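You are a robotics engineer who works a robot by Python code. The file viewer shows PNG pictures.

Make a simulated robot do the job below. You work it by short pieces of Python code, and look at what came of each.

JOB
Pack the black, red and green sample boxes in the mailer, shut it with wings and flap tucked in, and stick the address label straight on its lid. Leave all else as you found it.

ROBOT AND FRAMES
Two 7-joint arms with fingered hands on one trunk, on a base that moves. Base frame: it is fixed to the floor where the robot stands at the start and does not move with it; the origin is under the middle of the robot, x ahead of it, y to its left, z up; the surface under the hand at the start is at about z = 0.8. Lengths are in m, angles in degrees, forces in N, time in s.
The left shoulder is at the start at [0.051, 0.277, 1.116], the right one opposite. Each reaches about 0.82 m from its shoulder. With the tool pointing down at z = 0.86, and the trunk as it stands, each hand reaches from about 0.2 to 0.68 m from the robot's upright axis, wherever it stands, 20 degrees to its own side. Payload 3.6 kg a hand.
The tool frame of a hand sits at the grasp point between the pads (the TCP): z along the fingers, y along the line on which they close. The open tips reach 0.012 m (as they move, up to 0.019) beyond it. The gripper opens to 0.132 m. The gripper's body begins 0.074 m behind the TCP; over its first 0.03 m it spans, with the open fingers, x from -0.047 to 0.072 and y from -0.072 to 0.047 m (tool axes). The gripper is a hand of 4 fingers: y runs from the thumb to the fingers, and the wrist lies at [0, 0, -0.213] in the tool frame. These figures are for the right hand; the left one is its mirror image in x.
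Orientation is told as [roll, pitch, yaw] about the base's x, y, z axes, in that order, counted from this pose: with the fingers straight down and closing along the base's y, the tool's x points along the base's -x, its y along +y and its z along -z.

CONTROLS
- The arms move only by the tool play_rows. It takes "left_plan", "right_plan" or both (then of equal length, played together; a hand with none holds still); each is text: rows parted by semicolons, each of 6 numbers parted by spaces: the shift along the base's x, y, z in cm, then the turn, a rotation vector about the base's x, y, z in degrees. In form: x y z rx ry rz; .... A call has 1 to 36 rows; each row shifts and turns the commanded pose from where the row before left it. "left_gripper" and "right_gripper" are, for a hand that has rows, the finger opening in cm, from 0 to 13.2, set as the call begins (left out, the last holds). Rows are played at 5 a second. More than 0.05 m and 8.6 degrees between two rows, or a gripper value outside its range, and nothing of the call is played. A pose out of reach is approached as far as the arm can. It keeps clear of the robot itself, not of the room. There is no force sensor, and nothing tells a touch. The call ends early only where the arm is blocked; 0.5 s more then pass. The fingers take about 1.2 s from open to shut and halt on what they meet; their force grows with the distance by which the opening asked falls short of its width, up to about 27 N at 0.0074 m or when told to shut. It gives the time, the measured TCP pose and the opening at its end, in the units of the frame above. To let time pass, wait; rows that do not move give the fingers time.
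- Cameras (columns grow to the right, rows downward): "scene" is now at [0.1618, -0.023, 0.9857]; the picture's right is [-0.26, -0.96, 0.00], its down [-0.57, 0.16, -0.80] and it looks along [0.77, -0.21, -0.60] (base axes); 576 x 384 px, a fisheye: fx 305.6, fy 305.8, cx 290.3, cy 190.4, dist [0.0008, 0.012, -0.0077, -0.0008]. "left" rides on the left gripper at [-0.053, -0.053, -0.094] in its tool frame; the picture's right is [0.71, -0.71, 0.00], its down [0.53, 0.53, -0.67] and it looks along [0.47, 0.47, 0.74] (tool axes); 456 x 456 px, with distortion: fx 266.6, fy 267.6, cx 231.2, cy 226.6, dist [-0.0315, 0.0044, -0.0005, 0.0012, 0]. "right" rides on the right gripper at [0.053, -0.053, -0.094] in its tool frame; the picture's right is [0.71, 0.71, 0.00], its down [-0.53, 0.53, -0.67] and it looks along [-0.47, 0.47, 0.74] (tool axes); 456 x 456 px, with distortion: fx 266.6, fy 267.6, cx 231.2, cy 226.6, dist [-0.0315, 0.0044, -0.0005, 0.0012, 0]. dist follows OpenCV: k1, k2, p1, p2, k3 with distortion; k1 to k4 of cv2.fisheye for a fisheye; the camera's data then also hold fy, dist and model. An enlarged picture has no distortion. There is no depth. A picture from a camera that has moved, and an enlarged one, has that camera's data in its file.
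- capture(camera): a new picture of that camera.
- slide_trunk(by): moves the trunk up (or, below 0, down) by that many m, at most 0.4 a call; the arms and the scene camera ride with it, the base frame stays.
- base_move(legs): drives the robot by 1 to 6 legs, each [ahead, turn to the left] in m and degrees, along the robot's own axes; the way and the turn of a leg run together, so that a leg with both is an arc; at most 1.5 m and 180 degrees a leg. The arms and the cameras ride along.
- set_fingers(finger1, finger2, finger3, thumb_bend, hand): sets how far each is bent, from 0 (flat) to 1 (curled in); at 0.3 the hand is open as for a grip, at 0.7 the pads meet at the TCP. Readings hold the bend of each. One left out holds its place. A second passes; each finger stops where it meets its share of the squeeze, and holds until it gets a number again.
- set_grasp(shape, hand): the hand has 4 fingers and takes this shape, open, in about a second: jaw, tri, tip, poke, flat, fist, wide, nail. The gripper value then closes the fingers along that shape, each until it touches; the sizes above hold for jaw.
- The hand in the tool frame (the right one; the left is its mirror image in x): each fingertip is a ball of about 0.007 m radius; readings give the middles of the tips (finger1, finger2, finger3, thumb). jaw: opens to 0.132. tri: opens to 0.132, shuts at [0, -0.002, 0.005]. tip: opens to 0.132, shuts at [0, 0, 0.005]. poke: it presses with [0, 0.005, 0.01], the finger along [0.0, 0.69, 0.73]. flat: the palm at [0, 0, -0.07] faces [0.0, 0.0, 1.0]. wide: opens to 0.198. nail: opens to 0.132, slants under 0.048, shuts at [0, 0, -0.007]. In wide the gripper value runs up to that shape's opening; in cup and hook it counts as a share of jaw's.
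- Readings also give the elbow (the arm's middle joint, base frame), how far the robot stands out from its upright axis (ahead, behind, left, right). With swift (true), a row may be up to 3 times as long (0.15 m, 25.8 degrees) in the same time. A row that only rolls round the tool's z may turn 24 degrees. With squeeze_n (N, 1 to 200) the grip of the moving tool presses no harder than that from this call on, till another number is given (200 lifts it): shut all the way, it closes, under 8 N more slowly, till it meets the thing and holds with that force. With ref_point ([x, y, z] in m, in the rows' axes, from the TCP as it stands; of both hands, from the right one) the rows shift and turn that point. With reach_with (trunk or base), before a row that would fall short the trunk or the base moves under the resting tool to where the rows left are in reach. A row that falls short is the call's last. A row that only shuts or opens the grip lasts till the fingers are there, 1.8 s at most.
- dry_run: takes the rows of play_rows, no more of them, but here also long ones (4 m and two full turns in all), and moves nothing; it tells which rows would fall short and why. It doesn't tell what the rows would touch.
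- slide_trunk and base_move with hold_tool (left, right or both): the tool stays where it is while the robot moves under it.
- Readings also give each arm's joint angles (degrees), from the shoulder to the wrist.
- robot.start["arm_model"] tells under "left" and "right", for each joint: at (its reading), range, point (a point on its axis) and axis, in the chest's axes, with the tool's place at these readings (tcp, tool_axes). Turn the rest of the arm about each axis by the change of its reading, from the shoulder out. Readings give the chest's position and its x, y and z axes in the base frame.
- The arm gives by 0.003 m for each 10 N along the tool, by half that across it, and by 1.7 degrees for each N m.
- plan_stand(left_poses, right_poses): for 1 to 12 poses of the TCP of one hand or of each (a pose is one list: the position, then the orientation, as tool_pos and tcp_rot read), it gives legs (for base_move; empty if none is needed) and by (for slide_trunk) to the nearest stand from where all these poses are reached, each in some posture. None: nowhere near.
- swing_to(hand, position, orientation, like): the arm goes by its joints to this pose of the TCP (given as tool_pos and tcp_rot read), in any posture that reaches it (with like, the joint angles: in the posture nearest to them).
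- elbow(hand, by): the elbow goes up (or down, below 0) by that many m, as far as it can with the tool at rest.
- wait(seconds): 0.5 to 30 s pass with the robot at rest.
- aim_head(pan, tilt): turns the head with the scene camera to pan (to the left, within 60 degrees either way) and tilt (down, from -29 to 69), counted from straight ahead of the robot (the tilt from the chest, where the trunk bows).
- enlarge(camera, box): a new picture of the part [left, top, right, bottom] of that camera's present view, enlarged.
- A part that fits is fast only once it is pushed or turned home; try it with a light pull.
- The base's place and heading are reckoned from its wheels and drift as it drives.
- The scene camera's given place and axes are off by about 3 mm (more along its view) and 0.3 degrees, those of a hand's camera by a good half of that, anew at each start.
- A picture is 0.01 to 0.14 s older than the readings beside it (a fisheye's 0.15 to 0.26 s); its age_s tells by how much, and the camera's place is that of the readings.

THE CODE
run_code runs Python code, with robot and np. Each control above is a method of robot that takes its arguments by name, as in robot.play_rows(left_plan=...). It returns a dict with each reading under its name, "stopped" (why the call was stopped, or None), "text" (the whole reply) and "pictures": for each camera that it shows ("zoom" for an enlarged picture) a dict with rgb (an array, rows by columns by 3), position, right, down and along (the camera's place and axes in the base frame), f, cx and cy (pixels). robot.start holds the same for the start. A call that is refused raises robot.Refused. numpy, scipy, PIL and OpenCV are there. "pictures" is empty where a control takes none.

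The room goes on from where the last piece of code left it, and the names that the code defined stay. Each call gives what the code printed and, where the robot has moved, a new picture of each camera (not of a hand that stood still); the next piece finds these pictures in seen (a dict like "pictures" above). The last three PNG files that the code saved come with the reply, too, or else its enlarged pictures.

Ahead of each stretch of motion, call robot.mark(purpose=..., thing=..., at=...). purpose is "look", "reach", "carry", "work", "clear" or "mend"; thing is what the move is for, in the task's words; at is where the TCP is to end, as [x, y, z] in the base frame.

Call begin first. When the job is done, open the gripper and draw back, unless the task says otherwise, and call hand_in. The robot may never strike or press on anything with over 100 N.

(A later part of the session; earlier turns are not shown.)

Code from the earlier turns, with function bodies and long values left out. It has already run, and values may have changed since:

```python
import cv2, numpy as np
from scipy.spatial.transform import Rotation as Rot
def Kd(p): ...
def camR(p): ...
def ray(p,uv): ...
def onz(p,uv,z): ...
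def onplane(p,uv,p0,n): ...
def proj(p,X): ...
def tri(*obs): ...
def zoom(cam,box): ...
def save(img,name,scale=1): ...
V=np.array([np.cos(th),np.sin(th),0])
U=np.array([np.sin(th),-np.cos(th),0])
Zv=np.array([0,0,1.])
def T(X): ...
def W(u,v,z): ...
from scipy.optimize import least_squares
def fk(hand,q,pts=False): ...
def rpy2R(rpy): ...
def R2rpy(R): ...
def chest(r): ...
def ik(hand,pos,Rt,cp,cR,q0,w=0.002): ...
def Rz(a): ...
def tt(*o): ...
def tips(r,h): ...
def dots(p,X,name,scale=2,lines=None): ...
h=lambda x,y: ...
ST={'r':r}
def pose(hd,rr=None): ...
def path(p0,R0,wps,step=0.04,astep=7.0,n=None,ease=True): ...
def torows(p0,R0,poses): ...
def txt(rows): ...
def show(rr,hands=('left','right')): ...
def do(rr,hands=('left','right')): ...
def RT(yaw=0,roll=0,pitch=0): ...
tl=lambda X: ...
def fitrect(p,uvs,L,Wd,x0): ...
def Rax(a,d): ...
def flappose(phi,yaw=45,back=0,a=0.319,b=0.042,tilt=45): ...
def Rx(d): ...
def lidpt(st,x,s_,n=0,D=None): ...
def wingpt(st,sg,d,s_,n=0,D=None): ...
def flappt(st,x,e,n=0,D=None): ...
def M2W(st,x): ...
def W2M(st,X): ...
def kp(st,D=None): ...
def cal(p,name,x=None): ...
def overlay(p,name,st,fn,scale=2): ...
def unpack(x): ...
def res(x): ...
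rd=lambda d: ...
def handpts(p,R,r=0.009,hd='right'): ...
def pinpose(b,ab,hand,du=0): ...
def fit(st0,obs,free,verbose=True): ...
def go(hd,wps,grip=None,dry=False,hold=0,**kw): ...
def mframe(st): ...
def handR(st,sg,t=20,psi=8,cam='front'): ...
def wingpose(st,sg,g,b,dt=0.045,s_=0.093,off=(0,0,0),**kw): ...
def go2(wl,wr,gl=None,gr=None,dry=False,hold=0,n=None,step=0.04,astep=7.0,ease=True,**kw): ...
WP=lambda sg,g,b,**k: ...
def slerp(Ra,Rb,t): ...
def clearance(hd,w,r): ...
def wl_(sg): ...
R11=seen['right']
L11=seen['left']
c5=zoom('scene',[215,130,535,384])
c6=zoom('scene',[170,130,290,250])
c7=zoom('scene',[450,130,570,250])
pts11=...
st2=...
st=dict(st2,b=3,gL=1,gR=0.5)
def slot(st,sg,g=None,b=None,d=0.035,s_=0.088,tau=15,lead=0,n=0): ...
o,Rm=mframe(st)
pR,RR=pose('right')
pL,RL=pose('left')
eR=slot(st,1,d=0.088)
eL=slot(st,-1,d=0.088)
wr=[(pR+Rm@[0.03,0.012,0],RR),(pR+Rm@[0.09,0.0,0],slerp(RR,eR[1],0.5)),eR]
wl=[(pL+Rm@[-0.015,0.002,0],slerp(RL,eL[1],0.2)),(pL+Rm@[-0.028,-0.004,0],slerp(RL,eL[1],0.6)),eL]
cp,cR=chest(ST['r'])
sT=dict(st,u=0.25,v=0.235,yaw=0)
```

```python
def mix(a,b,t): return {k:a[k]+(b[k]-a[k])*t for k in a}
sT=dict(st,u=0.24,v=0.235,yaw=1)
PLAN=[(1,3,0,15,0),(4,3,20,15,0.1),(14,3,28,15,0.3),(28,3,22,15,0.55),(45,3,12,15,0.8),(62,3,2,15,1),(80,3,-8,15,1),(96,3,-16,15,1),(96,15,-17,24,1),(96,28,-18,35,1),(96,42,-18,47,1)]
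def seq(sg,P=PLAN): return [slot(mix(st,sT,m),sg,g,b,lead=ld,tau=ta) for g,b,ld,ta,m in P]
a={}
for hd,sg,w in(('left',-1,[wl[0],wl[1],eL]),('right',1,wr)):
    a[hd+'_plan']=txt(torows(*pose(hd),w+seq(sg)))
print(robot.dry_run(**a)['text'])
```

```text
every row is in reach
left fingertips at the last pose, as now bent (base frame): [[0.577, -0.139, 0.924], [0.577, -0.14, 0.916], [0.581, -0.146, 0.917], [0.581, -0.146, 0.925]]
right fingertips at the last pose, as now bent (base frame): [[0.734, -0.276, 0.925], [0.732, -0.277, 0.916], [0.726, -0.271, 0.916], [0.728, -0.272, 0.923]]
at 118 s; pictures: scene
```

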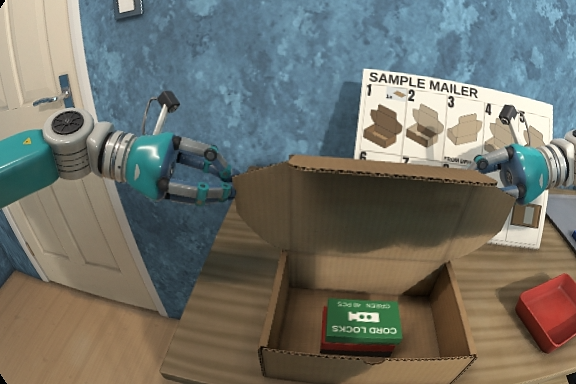

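```python
robot.mark(purpose='mend',thing='mailer wings',at=list(slot(st,1)[0]))
go2(wl[:2],wr[:2],step=0.025,ease=False)
go2(wl[2:],wr[2:],gl=3.6,gr=3.6,step=0.02,astep=6)
```

```text
left T [0.0654 0.2152 0.9707] rpyT [-71.9 -27.8  -4.2] gap 0.0 q [34.0, 34.1, -35.7, 76.8, -60.5, 62.6, -112.5] elbow [-0.236 -0.073  1.058]
   tips [[-0.005, 0.0, 0.0049], [0.0, 0.0063, 0.0057], [0.0055, -0.0003, 0.0062], [0.0001, -0.0062, 0.005]] bend [0.7, 0.7, 0.7, 0.7]
right T [0.4739 0.234  0.9718] rpyT [ -70.9   23.1 -176.8] gap 0.0 q [27.3, 66.1, -45.9, 78.8, -26.2, 61.5, -129.4] elbow [ 0.741 -0.043  1.155]
   tips [[0.0074, 0.0001, 0.0053], [0.0, 0.0056, 0.0038], [-0.0061, 0.0009, 0.0057], [-0.0001, -0.0029, 0.0067]] bend [0.7, 0.71, 0.7, 0.7]
clock 119.7 stopped None robot [ 0.2116 -0.2489] 54.1 chest z 1.2601
["left joints allow a turn about the tool's z of: [60.0, -350.0]", "right joints allow a turn about the tool's z of: [350.0, -60.0]"]
left T [0.0735 0.2101 0.9689] rpyT [-68.5 -46.2 -16.6] gap 0.0353 q [35.3, 30.5, -33.9, 71.6, -61.0, 70.1, -134.9] elbow [-0.213 -0.063  1.058]
   tips [[-0.0244, 0.0003, 0.0053], [0.0002, 0.0243, 0.0046], [0.0238, -0.0001, 0.0049], [0.0004, -0.025, 0.0055]] bend [0.59, 0.59, 0.59, 0.59]
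right T [0.4629 0.1904 0.9688] rpyT [ -68.3   46.1 -168.8] gap 0.0365 q [16.5, 66.4, -38.4, 88.2, -27.9, 58.2, -153.8] elbow [ 0.749 -0.081  1.138]
   tips [[0.0257, 0.0004, 0.0055], [0.0006, 0.0239, 0.0044], [-0.0235, -0.0003, 0.0044], [0.0003, -0.0241, 0.0047]] bend [0.59, 0.59, 0.59, 0.59]
clock 121.3 stopped None robot [ 0.2116 -0.2489] 54.1 chest z 1.2608
["left joints allow a turn about the tool's z of: [40.0, -360.0]", "right joints allow a turn about the tool's z of: [360.0, -40.0]"]
at 121 s; pictures: scene, right, left
```

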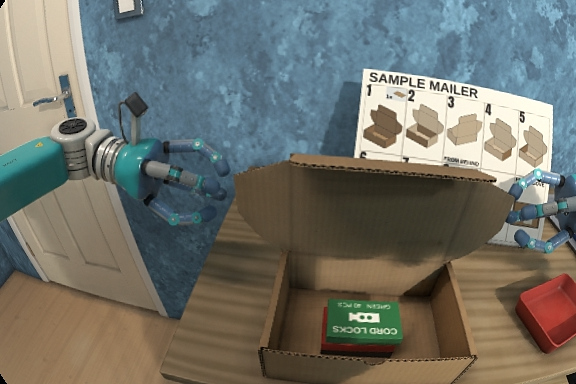

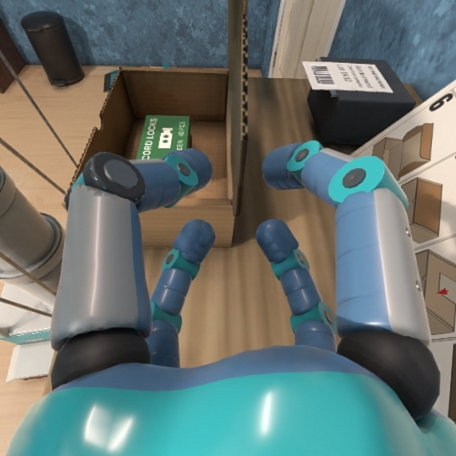

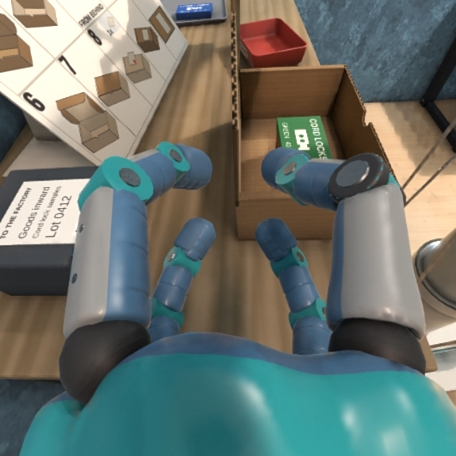

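```python
go2([slot(st,-1,d=0.035)],[slot(st,1,d=0.07,n=0.003),slot(st,1,d=0.035,n=0.0025)],step=0.018)
do(robot.play_rows(left_plan='0 0 0 0 0 0',right_plan='0 0 0 0 0 0',left_gripper=0,right_gripper=0,squeeze_n=20))
c8=zoom('scene',[215,130,535,384]);save(c8['rgb'],'a.png',2)
```

```text
left T [0.1227 0.206  0.9672] rpyT [-68.6 -46.  -17.1] gap 0.0353 q [36.5, 26.2, -36.8, 73.0, -63.9, 65.3, -132.1] elbow [-0.194 -0.053  1.05 ]
   tips [[-0.0244, 0.0003, 0.0053], [0.0004, 0.0251, 0.005], [0.0238, -0.0001, 0.0049], [0.0004, -0.025, 0.0055]] bend [0.59, 0.59, 0.59, 0.59]
right T [0.4123 0.1944 0.9662] rpyT [ -68.4   46.  -167.9] gap 0.0365 q [20.3, 62.4, -41.4, 91.2, -32.1, 52.3, -149.4] elbow [ 0.736 -0.062  1.123]
   tips [[0.0257, 0.0004, 0.0055], [0.0006, 0.0239, 0.0044], [-0.0235, -0.0003, 0.0044], [0.0003, -0.0241, 0.0047]] bend [0.59, 0.59, 0.59, 0.59]
clock 123.3 stopped None robot [ 0.2116 -0.2489] 54.1 chest z 1.2608
["left joints allow a turn about the tool's z of: [40.0, -360.0]", "right joints allow a turn about the tool's z of: [360.0, -40.0]"]
left T [0.1251 0.2068 0.9685] rpyT [-68.6 -46.  -17.1] gap 0.001 q [36.5, 26.1, -36.9, 73.0, -64.0, 65.2, -132.1] elbow [-0.195 -0.056  1.048]
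   tips [[-0.0075, 0.0, 0.0048], [0.0001, 0.0083, 0.0053], [0.007, -0.0001, 0.0048], [-0.0002, -0.0057, 0.0052]] bend [0.69, 0.69, 0.7, 0.7]
right T [0.4107 0.1947 0.9667] rpyT [ -68.5   46.  -168. ] gap 0.0071 q [20.3, 62.3, -41.5, 91.3, -32.1, 52.1, -149.3] elbow [ 0.736 -0.063  1.122]
   tips [[0.0073, -0.0008, 0.0047], [0.0006, 0.0062, 0.0042], [-0.0084, 0.0006, 0.0051], [-0.0002, -0.0086, 0.0042]] bend [0.7, 0.7, 0.7, 0.68]
clock 125.2 stopped None robot [ 0.2116 -0.2489] 54.1 chest z 1.2608
["left joints allow a turn about the tool's z of: [40.0, -360.0]", "right joints allow a turn about the tool's z of: [360.0, -40.0]"]
at 125 s; pictures: scene, right, left, a.png
```

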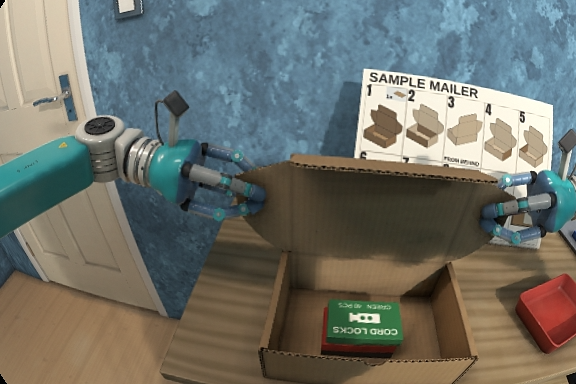

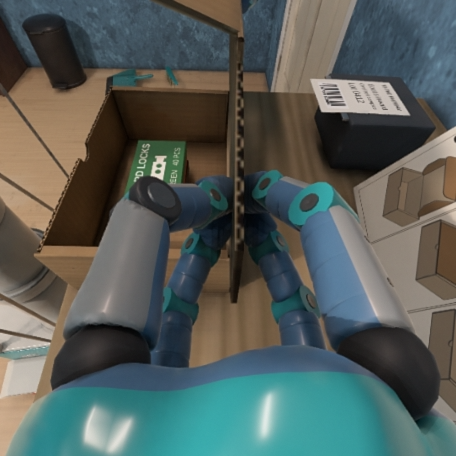

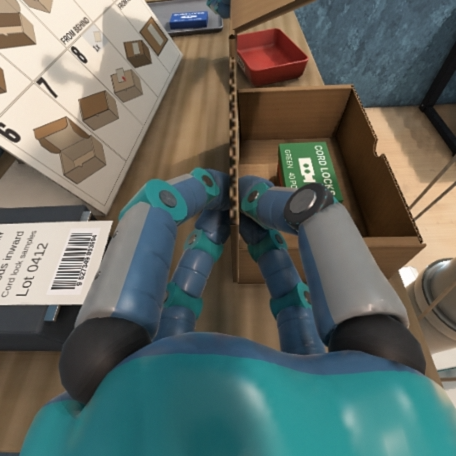

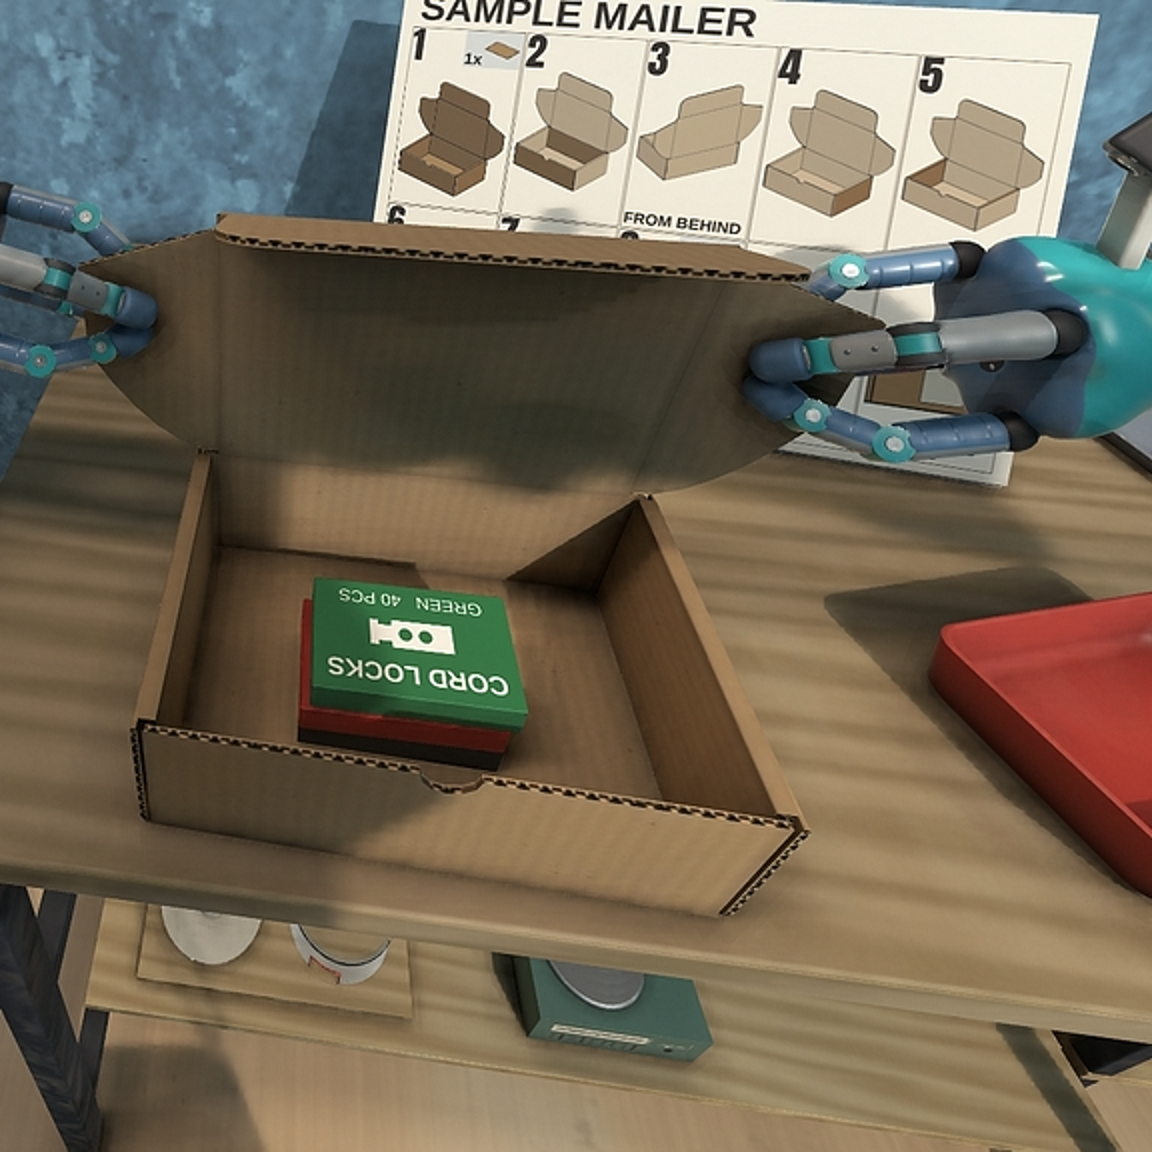

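```python
robot.mark(purpose='work',thing='mailer wings',at=list(slot(sT,1,96,3,lead=-16)[0]))
PLAN=[(1,2,0,15,0),(4,2,18,15,0.1),(14,2,26,15,0.3),(28,2,21,15,0.55),(42,2,13,15,0.8),(62,2,2,15,1),(80,2,-8,15,1),(96,2,-15,15,1)]
go2(seq(-1,PLAN[1:5]),seq(1,PLAN[1:5]),step=0.008,astep=4.5)
c9=zoom('scene',[190,110,510,364]);save(c9['rgb'],'a.png',2)
```

```text
left T [0.1132 0.1989 0.9666] rpyT [-69.8 -47.7  40.4] gap 0.0003 q [0.6, 9.0, -26.3, 112.5, -151.8, 33.7, -68.5] elbow [-0.112 -0.236  0.953]
   tips [[-0.0075, 0.0, 0.0048], [0.0004, 0.0081, 0.0057], [0.007, -0.0001, 0.0048], [-0.0002, -0.0057, 0.0052]] bend [0.69, 0.68, 0.7, 0.7]
right T [0.3779 0.1979 0.9654] rpyT [-70.1  47.7 140.1] gap 0.007 q [3.7, 55.9, -43.0, 124.0, -32.7, -24.2, -152.1] elbow [ 0.73  -0.134  1.072]
   tips [[0.0073, -0.0008, 0.0047], [-0.0005, 0.0072, 0.0053], [-0.0084, 0.0006, 0.0051], [0.0, -0.0068, 0.0033]] bend [0.7, 0.7, 0.7, 0.68]
clock 128.7 stopped None robot [ 0.2116 -0.2489] 54.1 chest z 1.2608
["left joints allow a turn about the tool's z of: [120.0, -50.0]", "right joints allow a turn about the tool's z of: [290.0, -90.0]"]
at 129 s; pictures: scene, right, left, a.png
```

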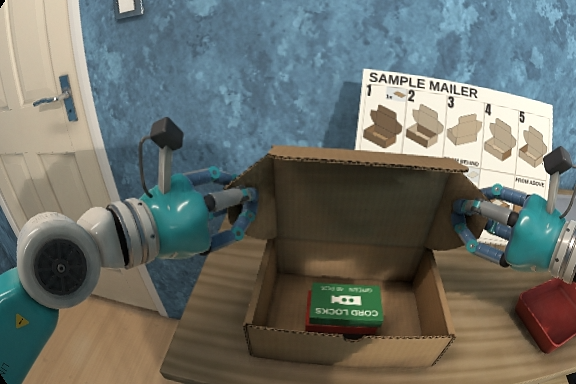

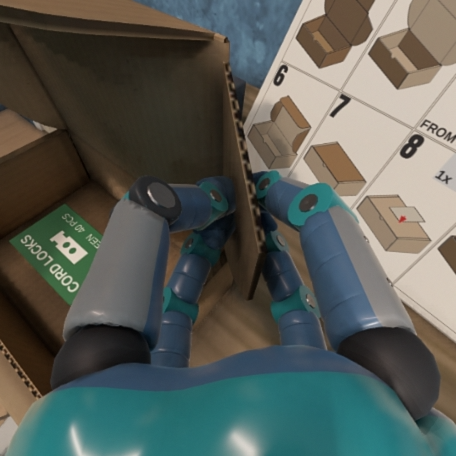

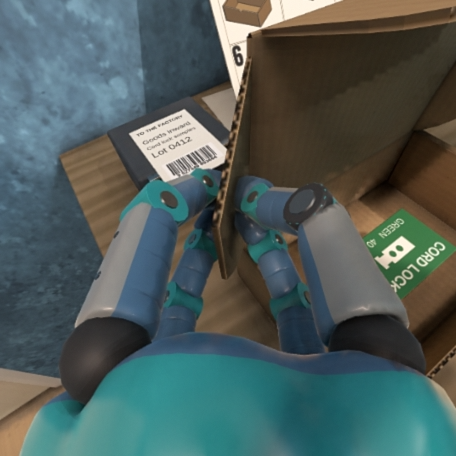

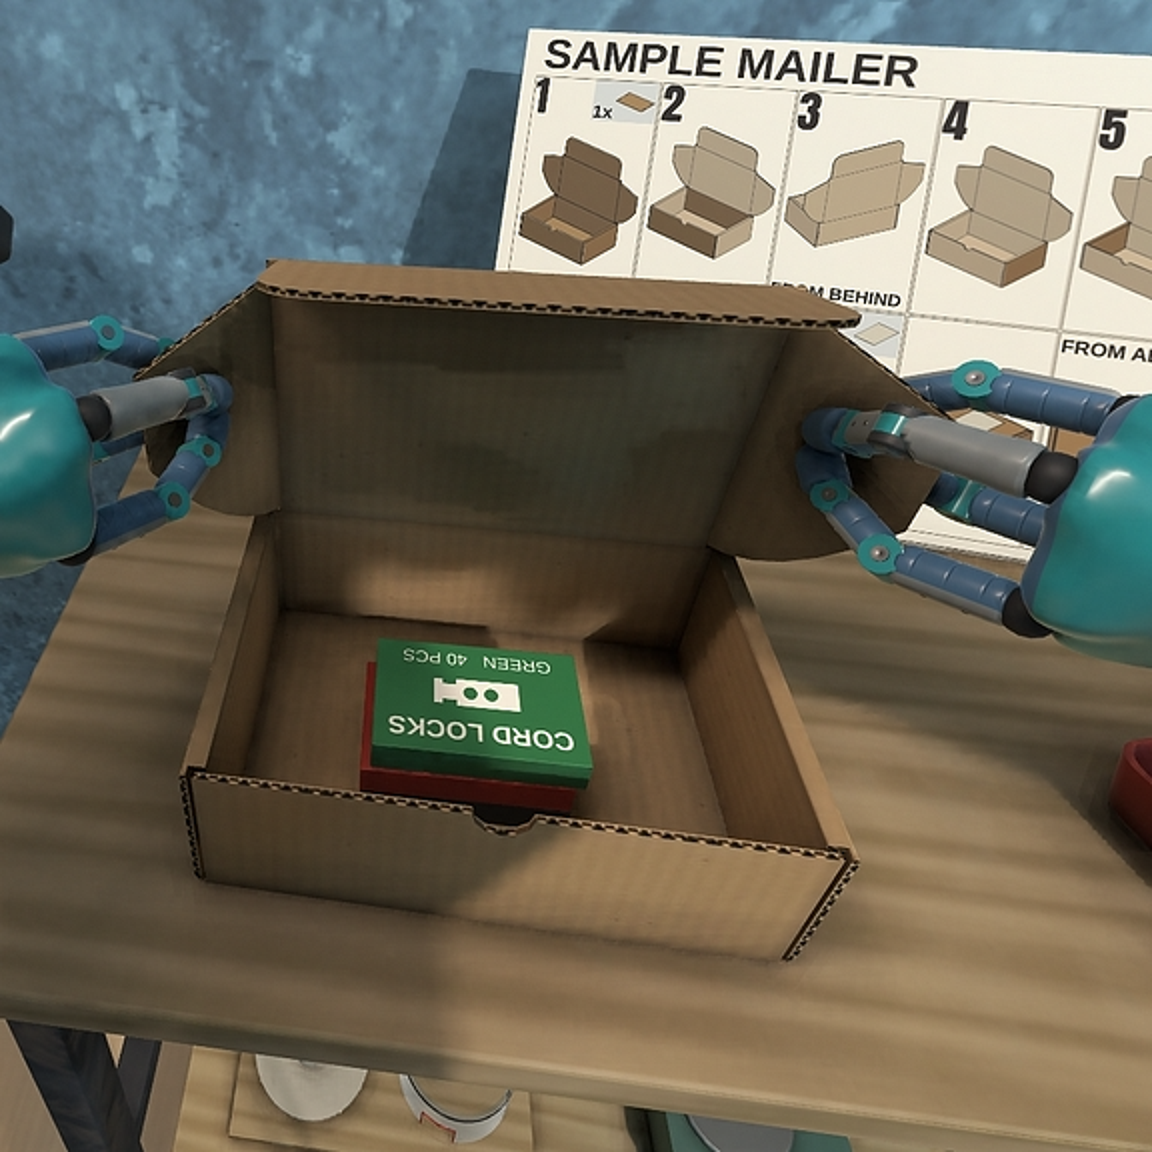

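```python
R12=seen['right'];L12=seen['left']
pts={'FL':h(181,776),'FR':h(860,864),'FbL':h(196,878),'FbR':h(793,961),'BL':h(253,515),'BR':h(733,555),'cL':h(268,262),'w1L':h(134,377),'w2R':h(906,531),'fcR':h(858,317),'hR':h(708,547),'hL':h(279,511),'FiL':h(205,767),'FiR':h(830,848)}
st3=fit(dict(mix(st,sT,0.8),gL=42,gR=42),[(c9,'scene',pts),(R12,'right',{'cR':(224,38),'w1R':(262,244),'w2R':(251,298)}),(L12,'left',{'cL':(251,34),'w1L':(217,229),'w2L':(226,278)})],['u','v','yaw','dz','b','f','gL','gR'])
def pin(st,hd):
    sg=1 if hd=='right' else -1;p,R=pose(hd);G=p+R[:,2]*0.004
    P=lambda d_,ss,nn:M2W(st,wingpt(st,sg,d_,ss,nn));o=P(0,0,0);B=np.array([P(1,0,0)-o,P(0,1,0)-o,P(0,0,1)-o])
    z=B@R[:,2]
    return (B@(G-o)).round(4),'tau',round(np.degrees(np.arctan2(-z[1],-z[0])),1),'lead',round(np.degrees(np.arcsin(z[2])),1)
print(pin(st3,'left'),pin(st3,'right'))
```

```text
{'u': 0.2467, 'v': 0.2321, 'yaw': -1.91, 'b': 4.2599, 'f': 68.063, 'gL': 46.6727, 'gR': 39.0899, 'dz': 0.0019} [-0.9  0.4  1.1 -1.   1.3  1.4 -1.5  0.9  1.9 -3.4 -0.3 -3.2 -1.   0.2  0.6  2.6  1.8 -1.4  0.2  0.  -0.6 -0.3  0.3 -0.6  0.1  2.1  0.   0.5 -0.9  3.8 -0.1
  1.1 -1.5 -2.  -2.7 -0.1  0.  -1.6 -0.6 -0.8]
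(array([ 0.0382,  0.0884, -0.    ]), 'tau', np.float64(17.3), 'lead', np.float64(9.8)) (array([0.0328, 0.0866, 0.0005]), 'tau', np.float64(17.1), 'lead', np.float64(12.6))
at 129 s; pictures: none, as the robot has not moved
```

```python
PIN={-1:dict(d=0.038,s_=0.0884),1:dict(d=0.033,s_=0.0866)}
sT=dict(st3,u=0.242,v=0.237,yaw=-1)
def seq(sg,P,s0,s1): return [slot(mix(s0,s1,m),sg,g[0 if sg<0 else 1],b,lead=ld[0 if sg<0 else 1],tau=ta,**PIN[sg]) for g,b,ld,ta,m in P]
P=[((60,56),4,(2,9),17,0.4),((75,73),3.5,(-6,0),17,0.8),((92,92),3,(-13,-9),17,1)]
go2(seq(-1,P,st3,sT),seq(1,P,st3,sT),step=0.007,astep=4)
c10=zoom('scene',[190,110,510,364]);save(c10['rgb'],'a.png',2)
```

```text
Traceback (most recent call last):
  File "code73", line 5, in <module>
    go2(seq(-1,P,st3,sT),seq(1,P,st3,sT),step=0.007,astep=4)
    ~~~^^^^^^^^^^^^^^^^^^^^^^^^^^^^^^^^^^^^^^^^^^^^^^^^^^^^^
  File "code59", line 10, in go2
    assert 'fall short' not in t,t
           ^^^^^^^^^^^^^^^^^^^^^
AssertionError: left hand would fall short: row 6, 7, 8 (row 6: the arm would meet the robot's body; short by 0.003 m and 3.0 degrees; another posture of the arm reaches the last pose; with reach_with the robot looks for a place from which the rows are in reach)
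left fingertips at the last pose, as now bent (base frame): [[0.606, -0.098, 0.97], [0.605, -0.1, 0.959], [0.611, -0.109, 0.961], [0.612, -0.106, 0.97]]
right fingertips at the last pose, as now bent (base frame): [[0.769, -0.242, 0.971], [0.767, -0.244, 0.961], [0.758, -0.238, 0.96], [0.76, -0.238, 0.971]]
at 129 s; pictures: scene
```

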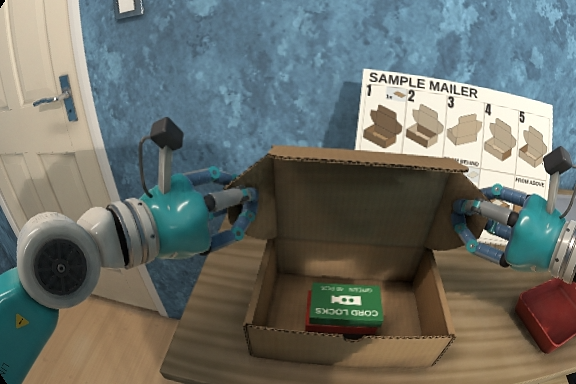

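```python
PL=[((95,95),15,(-16,-12),26,1),((96,96),28,(-17,-14),36,1),((96,96),42,(-18,-15),47,1)]
def drytest(wl,wr,step=0.012,astep=6):
    N=max(len(path(*pose('left'),wl,step,astep)),len(path(*pose('right'),wr,step,astep)));N=min(N,36)
    a={hd+'_plan':txt(torows(*pose(hd),path(*pose(hd),w,step,astep,N))) for hd,w in(('left',wl),('right',wr))}
    return N,[l[:230] for l in robot.dry_run(**a)['text'].split('\n') if 'fingertips' not in l]
for u_,v_,y_ in[(0.242,0.237,-6),(0.242,0.237,-10),(0.225,0.237,-5),(0.225,0.25,-5),(0.21,0.245,-6),(0.242,0.255,-6)]:
    s_=dict(st3,u=u_,v=v_,yaw=y_)
    print(u_,v_,y_,drytest(seq(-1,P+PL,st3,s_),seq(1,P+PL,st3,s_)))
```

```text
0.242 0.237 -6 (13, ["left hand would fall short: row 4, 5 (row 4: the arm would meet the robot's body; short by 0.006 m and 5.0 degrees; another posture of the arm reaches the last pose; with reach_with the robot looks for a place from which the rows "])
0.242 0.237 -10 (14, ["left hand would fall short: row 4, 5 (row 4: the arm would meet the robot's body; short by 0.003 m and 2.0 degrees; another posture of the arm reaches the last pose; with reach_with the robot looks for a place from which the rows "])
0.225 0.237 -5 (13, ["left hand would fall short: row 4, 5 (row 4: the arm would meet the robot's body; short by 0.004 m and 4.0 degrees; another posture of the arm reaches the last pose; with reach_with the robot looks for a place from which the rows "])
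0.225 0.25 -5 (13, ["left hand would fall short: row 4, 5 (row 4: the arm would meet the robot's body; short by 0.005 m and 4.0 degrees; another posture of the arm reaches the last pose; with reach_with the robot looks for a place from which the rows "])
0.21 0.245 -6 (14, ["left hand would fall short: row 5, 6 (row 5: the arm would meet the robot's body; short by 0.003 m and 4.0 degrees; another posture of the arm reaches the last pose; with reach_with the robot looks for a place from which the rows "])
0.242 0.255 -6 (13, ["left hand would fall short: row 4, 5 (row 4: the arm would meet the robot's body; short by 0.007 m and 5.0 degrees; another posture of the arm reaches the last pose; with reach_with the robot looks for a place from which the rows "])
at 129 s; pictures: scene
```

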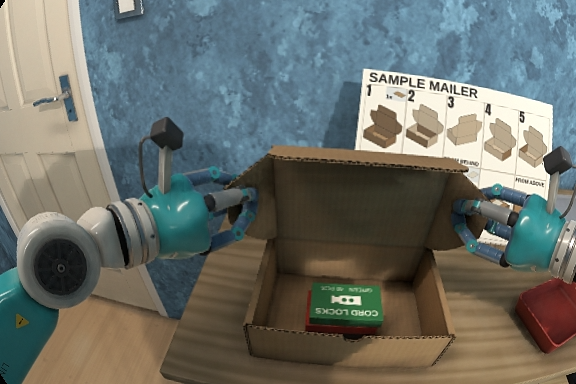

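```python
def ik_sw(hand,pos,Rt,cp,cR,q0,q3):
    pc=cR.T@(pos-cp);Rc=cR.T@Rt
    def f(q):
        p,R=fk(hand,q);return np.r_[(p-pc)*100,Rot.from_matrix(R@Rc.T).as_rotvec()*20,(q[1]-q3)*0.1,(q-q0)*0.0005]
    so=least_squares(f,q0);return so.x
cp,cR=chest(ST['r']);q00=np.array(ST['r']['left_joint angles'])
for dz in(0,0.07,0.125):
  for nm,(p,R) in(('now',pose('left')),('92',seq(-1,P,st3,sT)[-1]),('low',seq(-1,PL,st3,sT)[-1])):
    out=[];q=q00
    for q2 in(-10,0,10,20,30,40,50):
        q=ik_sw('left',p,R,cp+[0,0,dz],cR,q,q2);out.append((q2,round(q[4]),round(q[5]),round(q[6])))
    print(dz,nm,out)
print(ST['r']['trunk travel left (down, up)'])
```

```text
0 now [(-10, -143, 46, -97), (0, -146, 39, -84), (10, -153, 33, -67), (20, -165, 29, -44), (30, -184, 27, -13), (40, -206, 32, 24), (50, -219, 45, 55)]
0 92 [(-10, -204, 31, -31), (0, -213, 38, -11), (10, -218, 47, 7), (20, -219, 58, 25), (30, -211, 78, 55), (40, -211, 78, 56), (50, -211, 77, 56)]
0 low [(-10, -173, 3, -64), (0, -254, 13, 26), (10, -255, 27, 38), (20, -250, 45, 47), (30, -238, 71, 63), (40, -238, 71, 63), (50, -238, 70, 63)]
0.07 now [(-10, -129, 38, -114), (0, -131, 29, -101), (10, -141, 21, -81), (20, -168, 15, -43), (30, -211, 18, 14), (40, -232, 40, 63), (50, -232, 40, 63)]
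0.07 92 [(-10, -211, 18, -24), (0, -226, 26, 3), (10, -231, 37, 22), (20, -229, 53, 40), (30, -220, 70, 60), (40, -220, 70, 60), (50, -220, 69, 60)]
0.07 low [(-10, -191, -11, -45), (0, -127, -16, -97), (10, -99, -30, -112), (20, -78, -53, -111), (30, -67, -66, -107), (40, -67, -66, -107), (50, -67, -65, -107)]
0.125 now [(-10, -115, 33, -132), (0, -112, 23, -122), (10, -116, 12, -106), (20, -199, 4, -10), (30, -248, 20, 57), (40, -244, 38, 73), (50, -244, 37, 73)]
0.125 92 [(-10, -237, 9, 4), (0, -248, 20, 27), (10, -245, 34, 41), (20, -234, 56, 59), (30, -228, 64, 66), (40, -227, 64, 66), (50, -227, 63, 66)]
0.125 low [(-10, -184, -22, -49), (0, -141, -26, -79), (10, -106, -40, -95), (20, -75, -64, -96), (30, -75, -63, -96), (40, -74, -63, -97), (50, -74, -62, -97)]
[-0.539, 0.137]
at 129 s; pictures: none, as the robot has not moved
```

```python
robot.mark(purpose='work',thing='mailer wings',at=list(seq(1,P,st3,sT)[-1][0]))
do(robot.slide_trunk(by=0.128,hold_tool='both'))
print(drytest(seq(-1,P,st3,sT),seq(1,P,st3,sT),0.007,4))
print(drytest(seq(-1,P+PL,st3,sT),seq(1,P+PL,st3,sT),0.007,4))
```

```text
left T [0.1135 0.1988 0.967 ] rpyT [-70.1 -47.5  40.5] gap 0.0 q [5.0, 16.1, -39.1, 87.7, -142.5, 5.2, -71.6] elbow [-0.144 -0.214  1.084]
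   tips [[-0.0075, 0.0, 0.0048], [0.0004, 0.0081, 0.0057], [0.007, -0.0001, 0.0048], [-0.0002, -0.0057, 0.0052]] bend [0.69, 0.68, 0.7, 0.7]
right T [0.3768 0.1977 0.9659] rpyT [-70.2  47.6 140.1] gap 0.007 q [-8.9, 29.3, -27.3, 97.6, -58.4, 3.4, -149.8] elbow [ 0.63  -0.208  1.11 ]
   tips [[0.0073, -0.0008, 0.0047], [-0.0005, 0.0072, 0.0053], [-0.0084, 0.0006, 0.0051], [0.0, -0.0068, 0.0033]] bend [0.7, 0.7, 0.7, 0.68]
clock 131.3 stopped None robot [ 0.2116 -0.2489] 54.1 chest z 1.3885
(10, ["left hand would fall short: row 8 (row 8: the arm would meet the robot's body; short by 0.003 m and 3.0 degrees; another posture of the arm reaches the last pose; with reach_with the robot looks for a place from which the rows are"])
(19, ["left hand would fall short: row 6, 7 (row 6: the arm would meet the robot's body; short by 0.004 m and 3.0 degrees; another posture of the arm reaches the last pose; with reach_with the robot looks for a place from which the rows "])
at 131 s; pictures: scene
```

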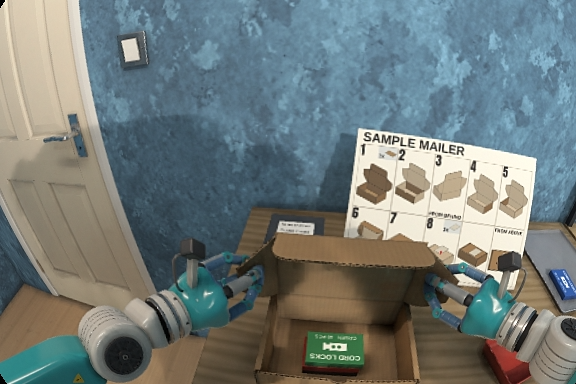

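```python
def seq(sg,P,s0,s1,dt=0): return [slot(mix(s0,s1,m),sg,g[0 if sg<0 else 1],b,lead=ld[0 if sg<0 else 1],tau=ta+dt,**PIN[sg]) for g,b,ld,ta,m in P]
for dt in(-3,-6,-9):
    Pa=[((50,43),4,(8,12),17,0.1)]+P
    print(dt,drytest(seq(-1,Pa+PL,st3,sT,dt),seq(1,Pa+PL,st3,sT,dt),0.007,4))
```

```text
-3 (19, ["left hand would fall short: row 7 (row 7: the arm would meet the robot's body; short by 0.003 m and 3.0 degrees; another posture of the arm reaches the last pose; with reach_with the robot looks for a place from which the rows are"])
-6 (20, ["right hand would fall short: row 8, 9, 10, 11, 12, 13, 14, 15, 16, 17, 18, 19 (row 8: the arm would meet the robot's body; short by 0.006 m and 4.0 degrees; another posture of the arm reaches the last pose; with reach_with the rob"])
-9 (20, ["right hand would fall short: row 7, 8, 9, 10, 11, 12, 13, 14, 15, 16, 17, 18, 19 (row 7: the arm would meet the robot's body; short by 0.005 m and 3.0 degrees; another posture of the arm reaches the last pose; with reach_with the "])
at 131 s; pictures: scene
```

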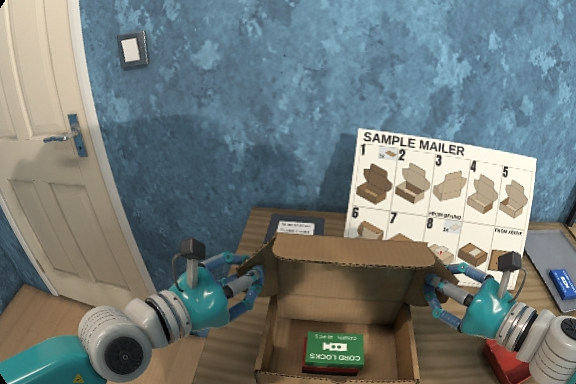

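```python
for dl,dr in((-6,0),(-5,0),(-6,-2),(-6,2)):
    print(dl,dr,drytest(seq(-1,Pa+PL,st3,sT,dl),seq(1,Pa+PL,st3,sT,dr),0.007,4),drytest(seq(-1,Pa,st3,sT,dl),seq(1,Pa,st3,sT,dr),0.007,4))
```

```text
-6 0 (19, ['every row is in reach']) (10, ['every row is in reach'])
-5 0 (19, ['every row is in reach']) (10, ['every row is in reach'])
-6 -2 (19, ['every row is in reach']) (10, ['every row is in reach'])
-6 2 (19, ['every row is in reach']) (10, ['every row is in reach'])
at 131 s; pictures: scene
```

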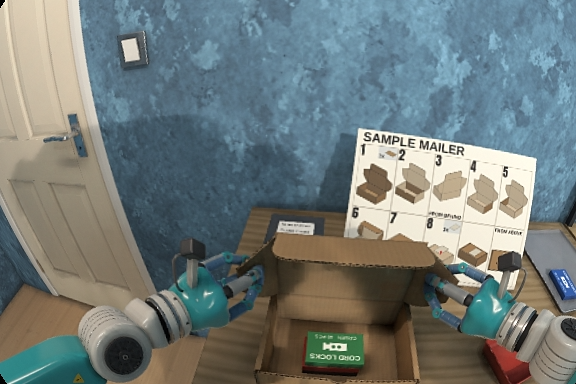

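```python
go2(seq(-1,Pa,st3,sT,-6),seq(1,Pa,st3,sT,0),step=0.007,astep=4)
ST['r']=robot.aim_head(pan=-8,tilt=52)
c10=zoom('scene',[170,70,410,310]);save(c10['rgb'],'a.png',2)
```

```text
left T [0.1313 0.1924 0.965 ] rpyT [-78.8 -43.2  71.6] gap 0.0 q [-1.3, 1.9, -41.4, 81.7, -92.9, -23.9, -126.4] elbow [-0.065 -0.243  1.081]
   tips [[-0.0075, 0.0, 0.0048], [0.0004, 0.0081, 0.0057], [0.0071, 0.0, 0.004], [0.0, -0.0064, 0.006]] bend [0.7, 0.69, 0.7, 0.7]
right T [0.3512 0.1944 0.9653] rpyT [-70.9  42.1 107.7] gap 0.0065 q [-14.9, 5.4, -27.7, 98.1, -74.0, -25.8, -146.4] elbow [ 0.51  -0.256  1.084]
   tips [[0.0054, 0.0003, 0.0039], [-0.0005, 0.0072, 0.0053], [-0.0079, 0.0, 0.0041], [0.0001, -0.0071, 0.0034]] bend [0.71, 0.7, 0.7, 0.68]
clock 134.4 stopped None robot [ 0.2116 -0.2489] 54.1 chest z 1.3884
["left joints allow a turn about the tool's z of: [60.0, -290.0]", "right joints allow a turn about the tool's z of: [60.0, -110.0]"]
at 136 s; pictures: scene, right, left, a.png
```

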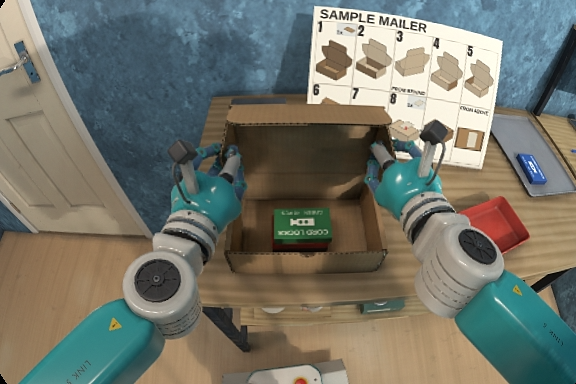

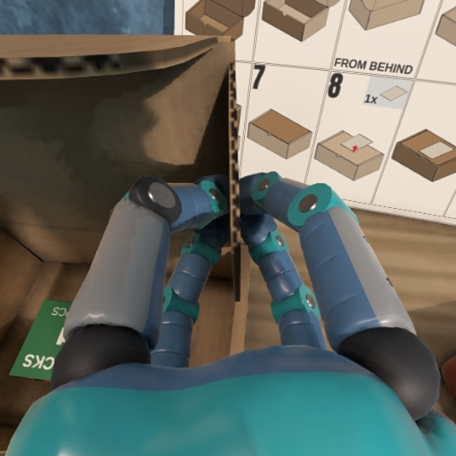

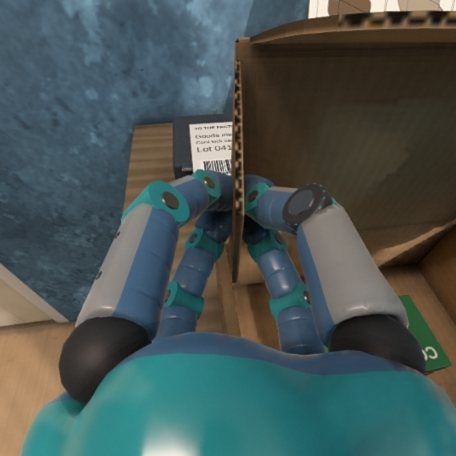

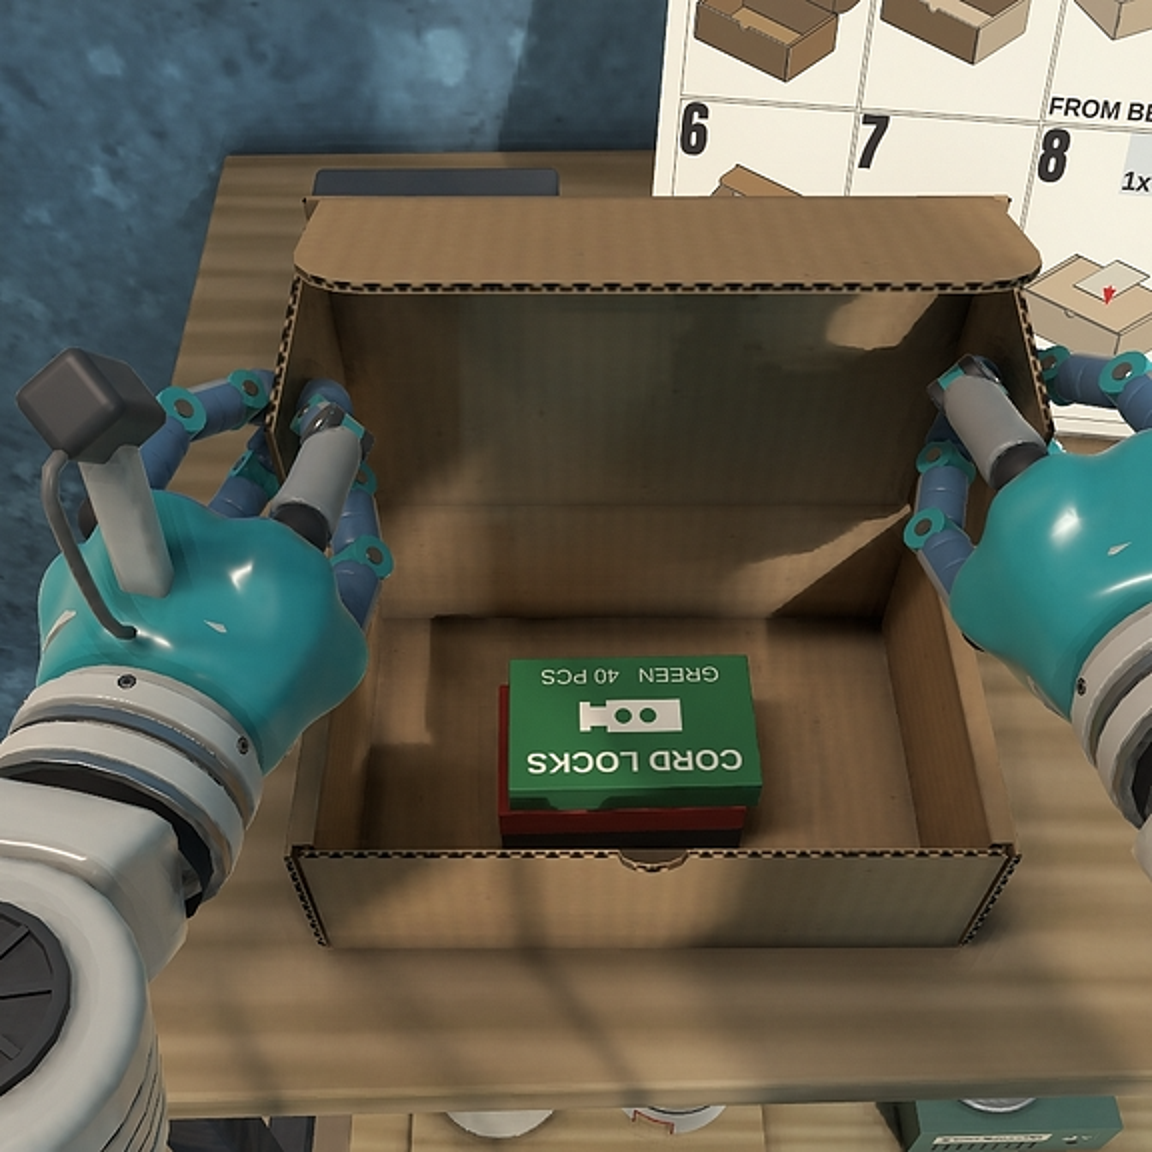

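```python
R13=seen['right'];L13=seen['left']
print('planned',T(seq(-1,Pa,st3,sT,-6)[-1][0]),T(seq(1,Pa,st3,sT)[-1][0]))
for hd,sg,dt in(('left',-1,-6),('right',1,0)):
    print(np.degrees(Rot.from_matrix(pose(hd)[1]@seq(sg,Pa,st3,sT,dt)[-1][1].T).as_rotvec())@np.array([U,V,Zv]).T)
pts={'FL':h(284,857),'FR':h(1022,856),'FbL':h(322,946),'FbR':h(966,946),'cL':h(304,199),'cR':h(1010,197),'fcR':h(1035,272),'fcL':h(300,276),'FiL':h(314,846),'FiR':h(989,845),'w1L':h(268,428),'w1R':h(1051,425)}
st4=fit(dict(sT,gL=85,gR=85),[(c10,'scene',pts),(R13,'right',{'cR':(233,40),'w1R':(236,250),'w2R':(238,300)}),(L13,'left',{'cL':(237,41),'w1L':(238,235),'w2L':(236,282)})],['u','v','yaw','dz','b','f','gL','gR'])
print(pin(st4,'left'),pin(st4,'right'))
overlay(R13,'right',st4,'b.png');overlay(L13,'left',st4,'c.png')
```

```text
planned [0.1376 0.1924 0.9664] [0.3447 0.1939 0.9653]
[-0.2315  0.7174  1.4672]
[-0.1431 -1.0452 -1.4143]
{'u': 0.2424, 'v': 0.2344, 'yaw': -2.2385, 'b': 2.1135, 'f': 69.7619, 'gL': 83.9175, 'gR': 81.032, 'dz': 0.0021} [-0.2 -0.2  0.7 -0.4  0.5  0.1 -0.1 -0.5 -0.4 -0.5  0.4 -0.4 -0.4  0.2  1.3 -0.4 -0.3  0.5  1.5  0.4  0.4  0.6  3.4  0.6 -3.3  1.7 -0.2  0.6 -0.9 -0.3 -1.3
  0.1  0.3 -7.  -1.1 -0.3]
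(array([0.0395, 0.0863, 0.0003]), 'tau', np.float64(10.2), 'lead', np.float64(-2.3)) (array([0.0292, 0.0857, 0.0012]), 'tau', np.float64(16.2), 'lead', np.float64(2.0))
at 136 s; pictures: b.png, c.png
```

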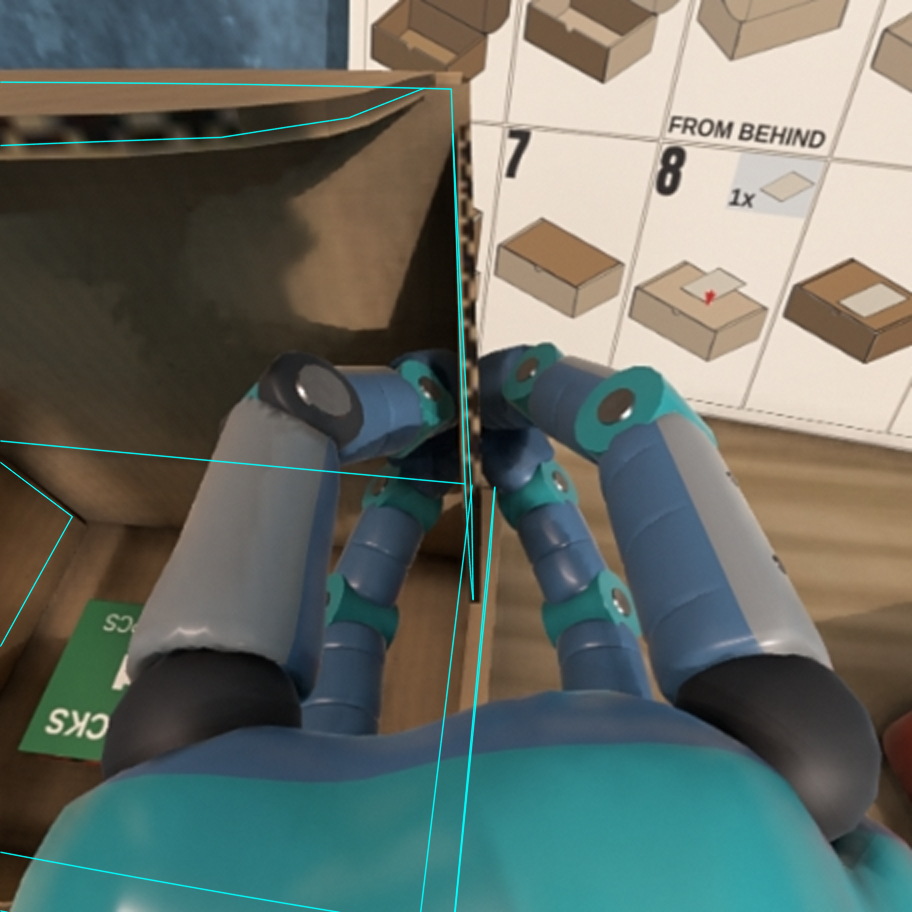

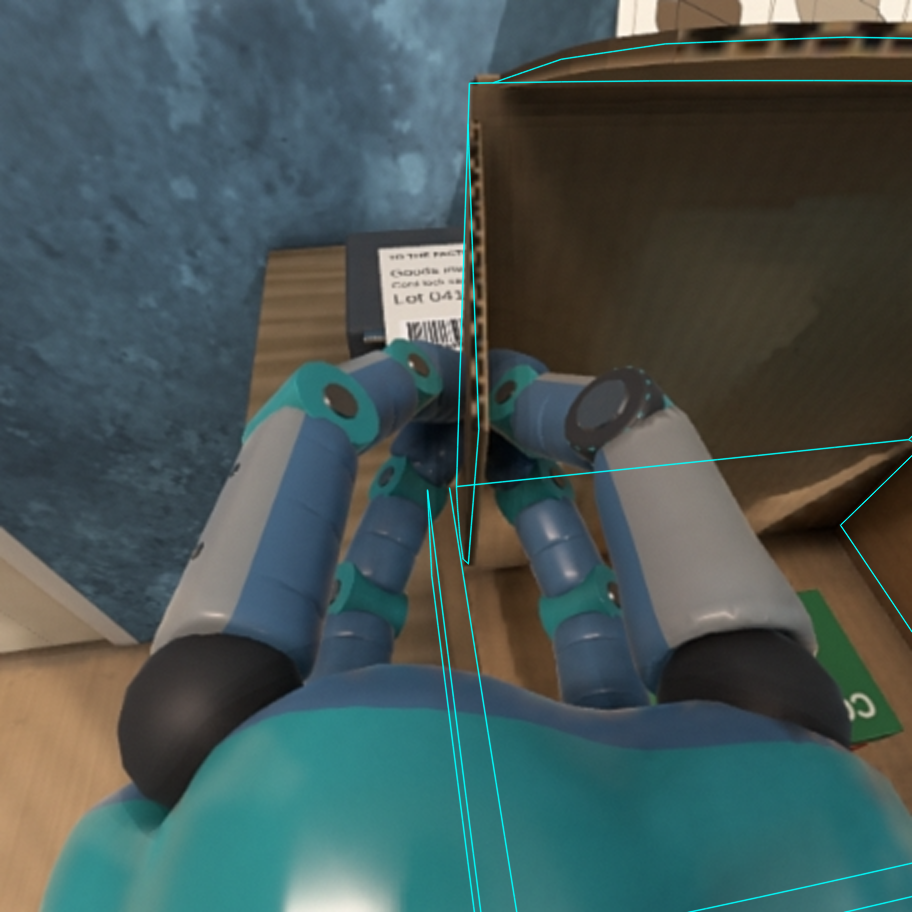

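```python
PIN={-1:dict(d=0.0395,s_=0.0863),1:dict(d=0.0292,s_=0.0857)}
def one(sg,s_,g,b,ld,ta,n=0): return slot(s_,sg,g,b,lead=ld,tau=ta,n=n,**PIN[sg])
wl=[one(-1,st4,97,3,-14,11,0.0003)];wr=[one(1,st4,97,3,-7,17,0.0012)]
print(drytest(wl,wr,0.003,2))
go2(wl,wr,step=0.003,astep=2)
c11=zoom('scene',[190,70,430,310]);save(c11['rgb'],'a.png',2)
e1=zoom('right',[160,210,320,370]);e2=zoom('left',[150,210,310,370]);save(np.hstack([e2['rgb'],e1['rgb']]),'b.png',1)
```

```text
(5, ['every row is in reach'])
left T [0.137  0.1914 0.9653] rpyT [-80.  -42.6  74.4] gap 0.0 q [-0.8, 0.8, -42.8, 79.6, -96.0, -27.7, -122.4] elbow [-0.06  -0.242  1.079]
   tips [[-0.0075, 0.0, 0.0048], [0.0004, 0.0081, 0.0057], [0.0069, 0.0003, 0.0055], [-0.0004, -0.0077, 0.0057]] bend [0.7, 0.69, 0.7, 0.7]
right T [0.3462 0.1931 0.964 ] rpyT [-71.5  41.4 100.4] gap 0.0064 q [-15.3, -0.3, -27.6, 95.4, -82.5, -31.5, -140.9] elbow [ 0.481 -0.259  1.081]
   tips [[0.0067, -0.0004, 0.004], [-0.0005, 0.0072, 0.0053], [-0.0079, 0.0, 0.0041], [0.0001, -0.0071, 0.0034]] bend [0.7, 0.7, 0.7, 0.68]
clock 137.2 stopped None robot [ 0.2116 -0.2489] 54.1 chest z 1.3884
["left joints allow a turn about the tool's z of: [60.0, -290.0]", "right joints allow a turn about the tool's z of: [230.0, -110.0]"]
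at 137 s; pictures: scene, right, left, a.png, b.png
```

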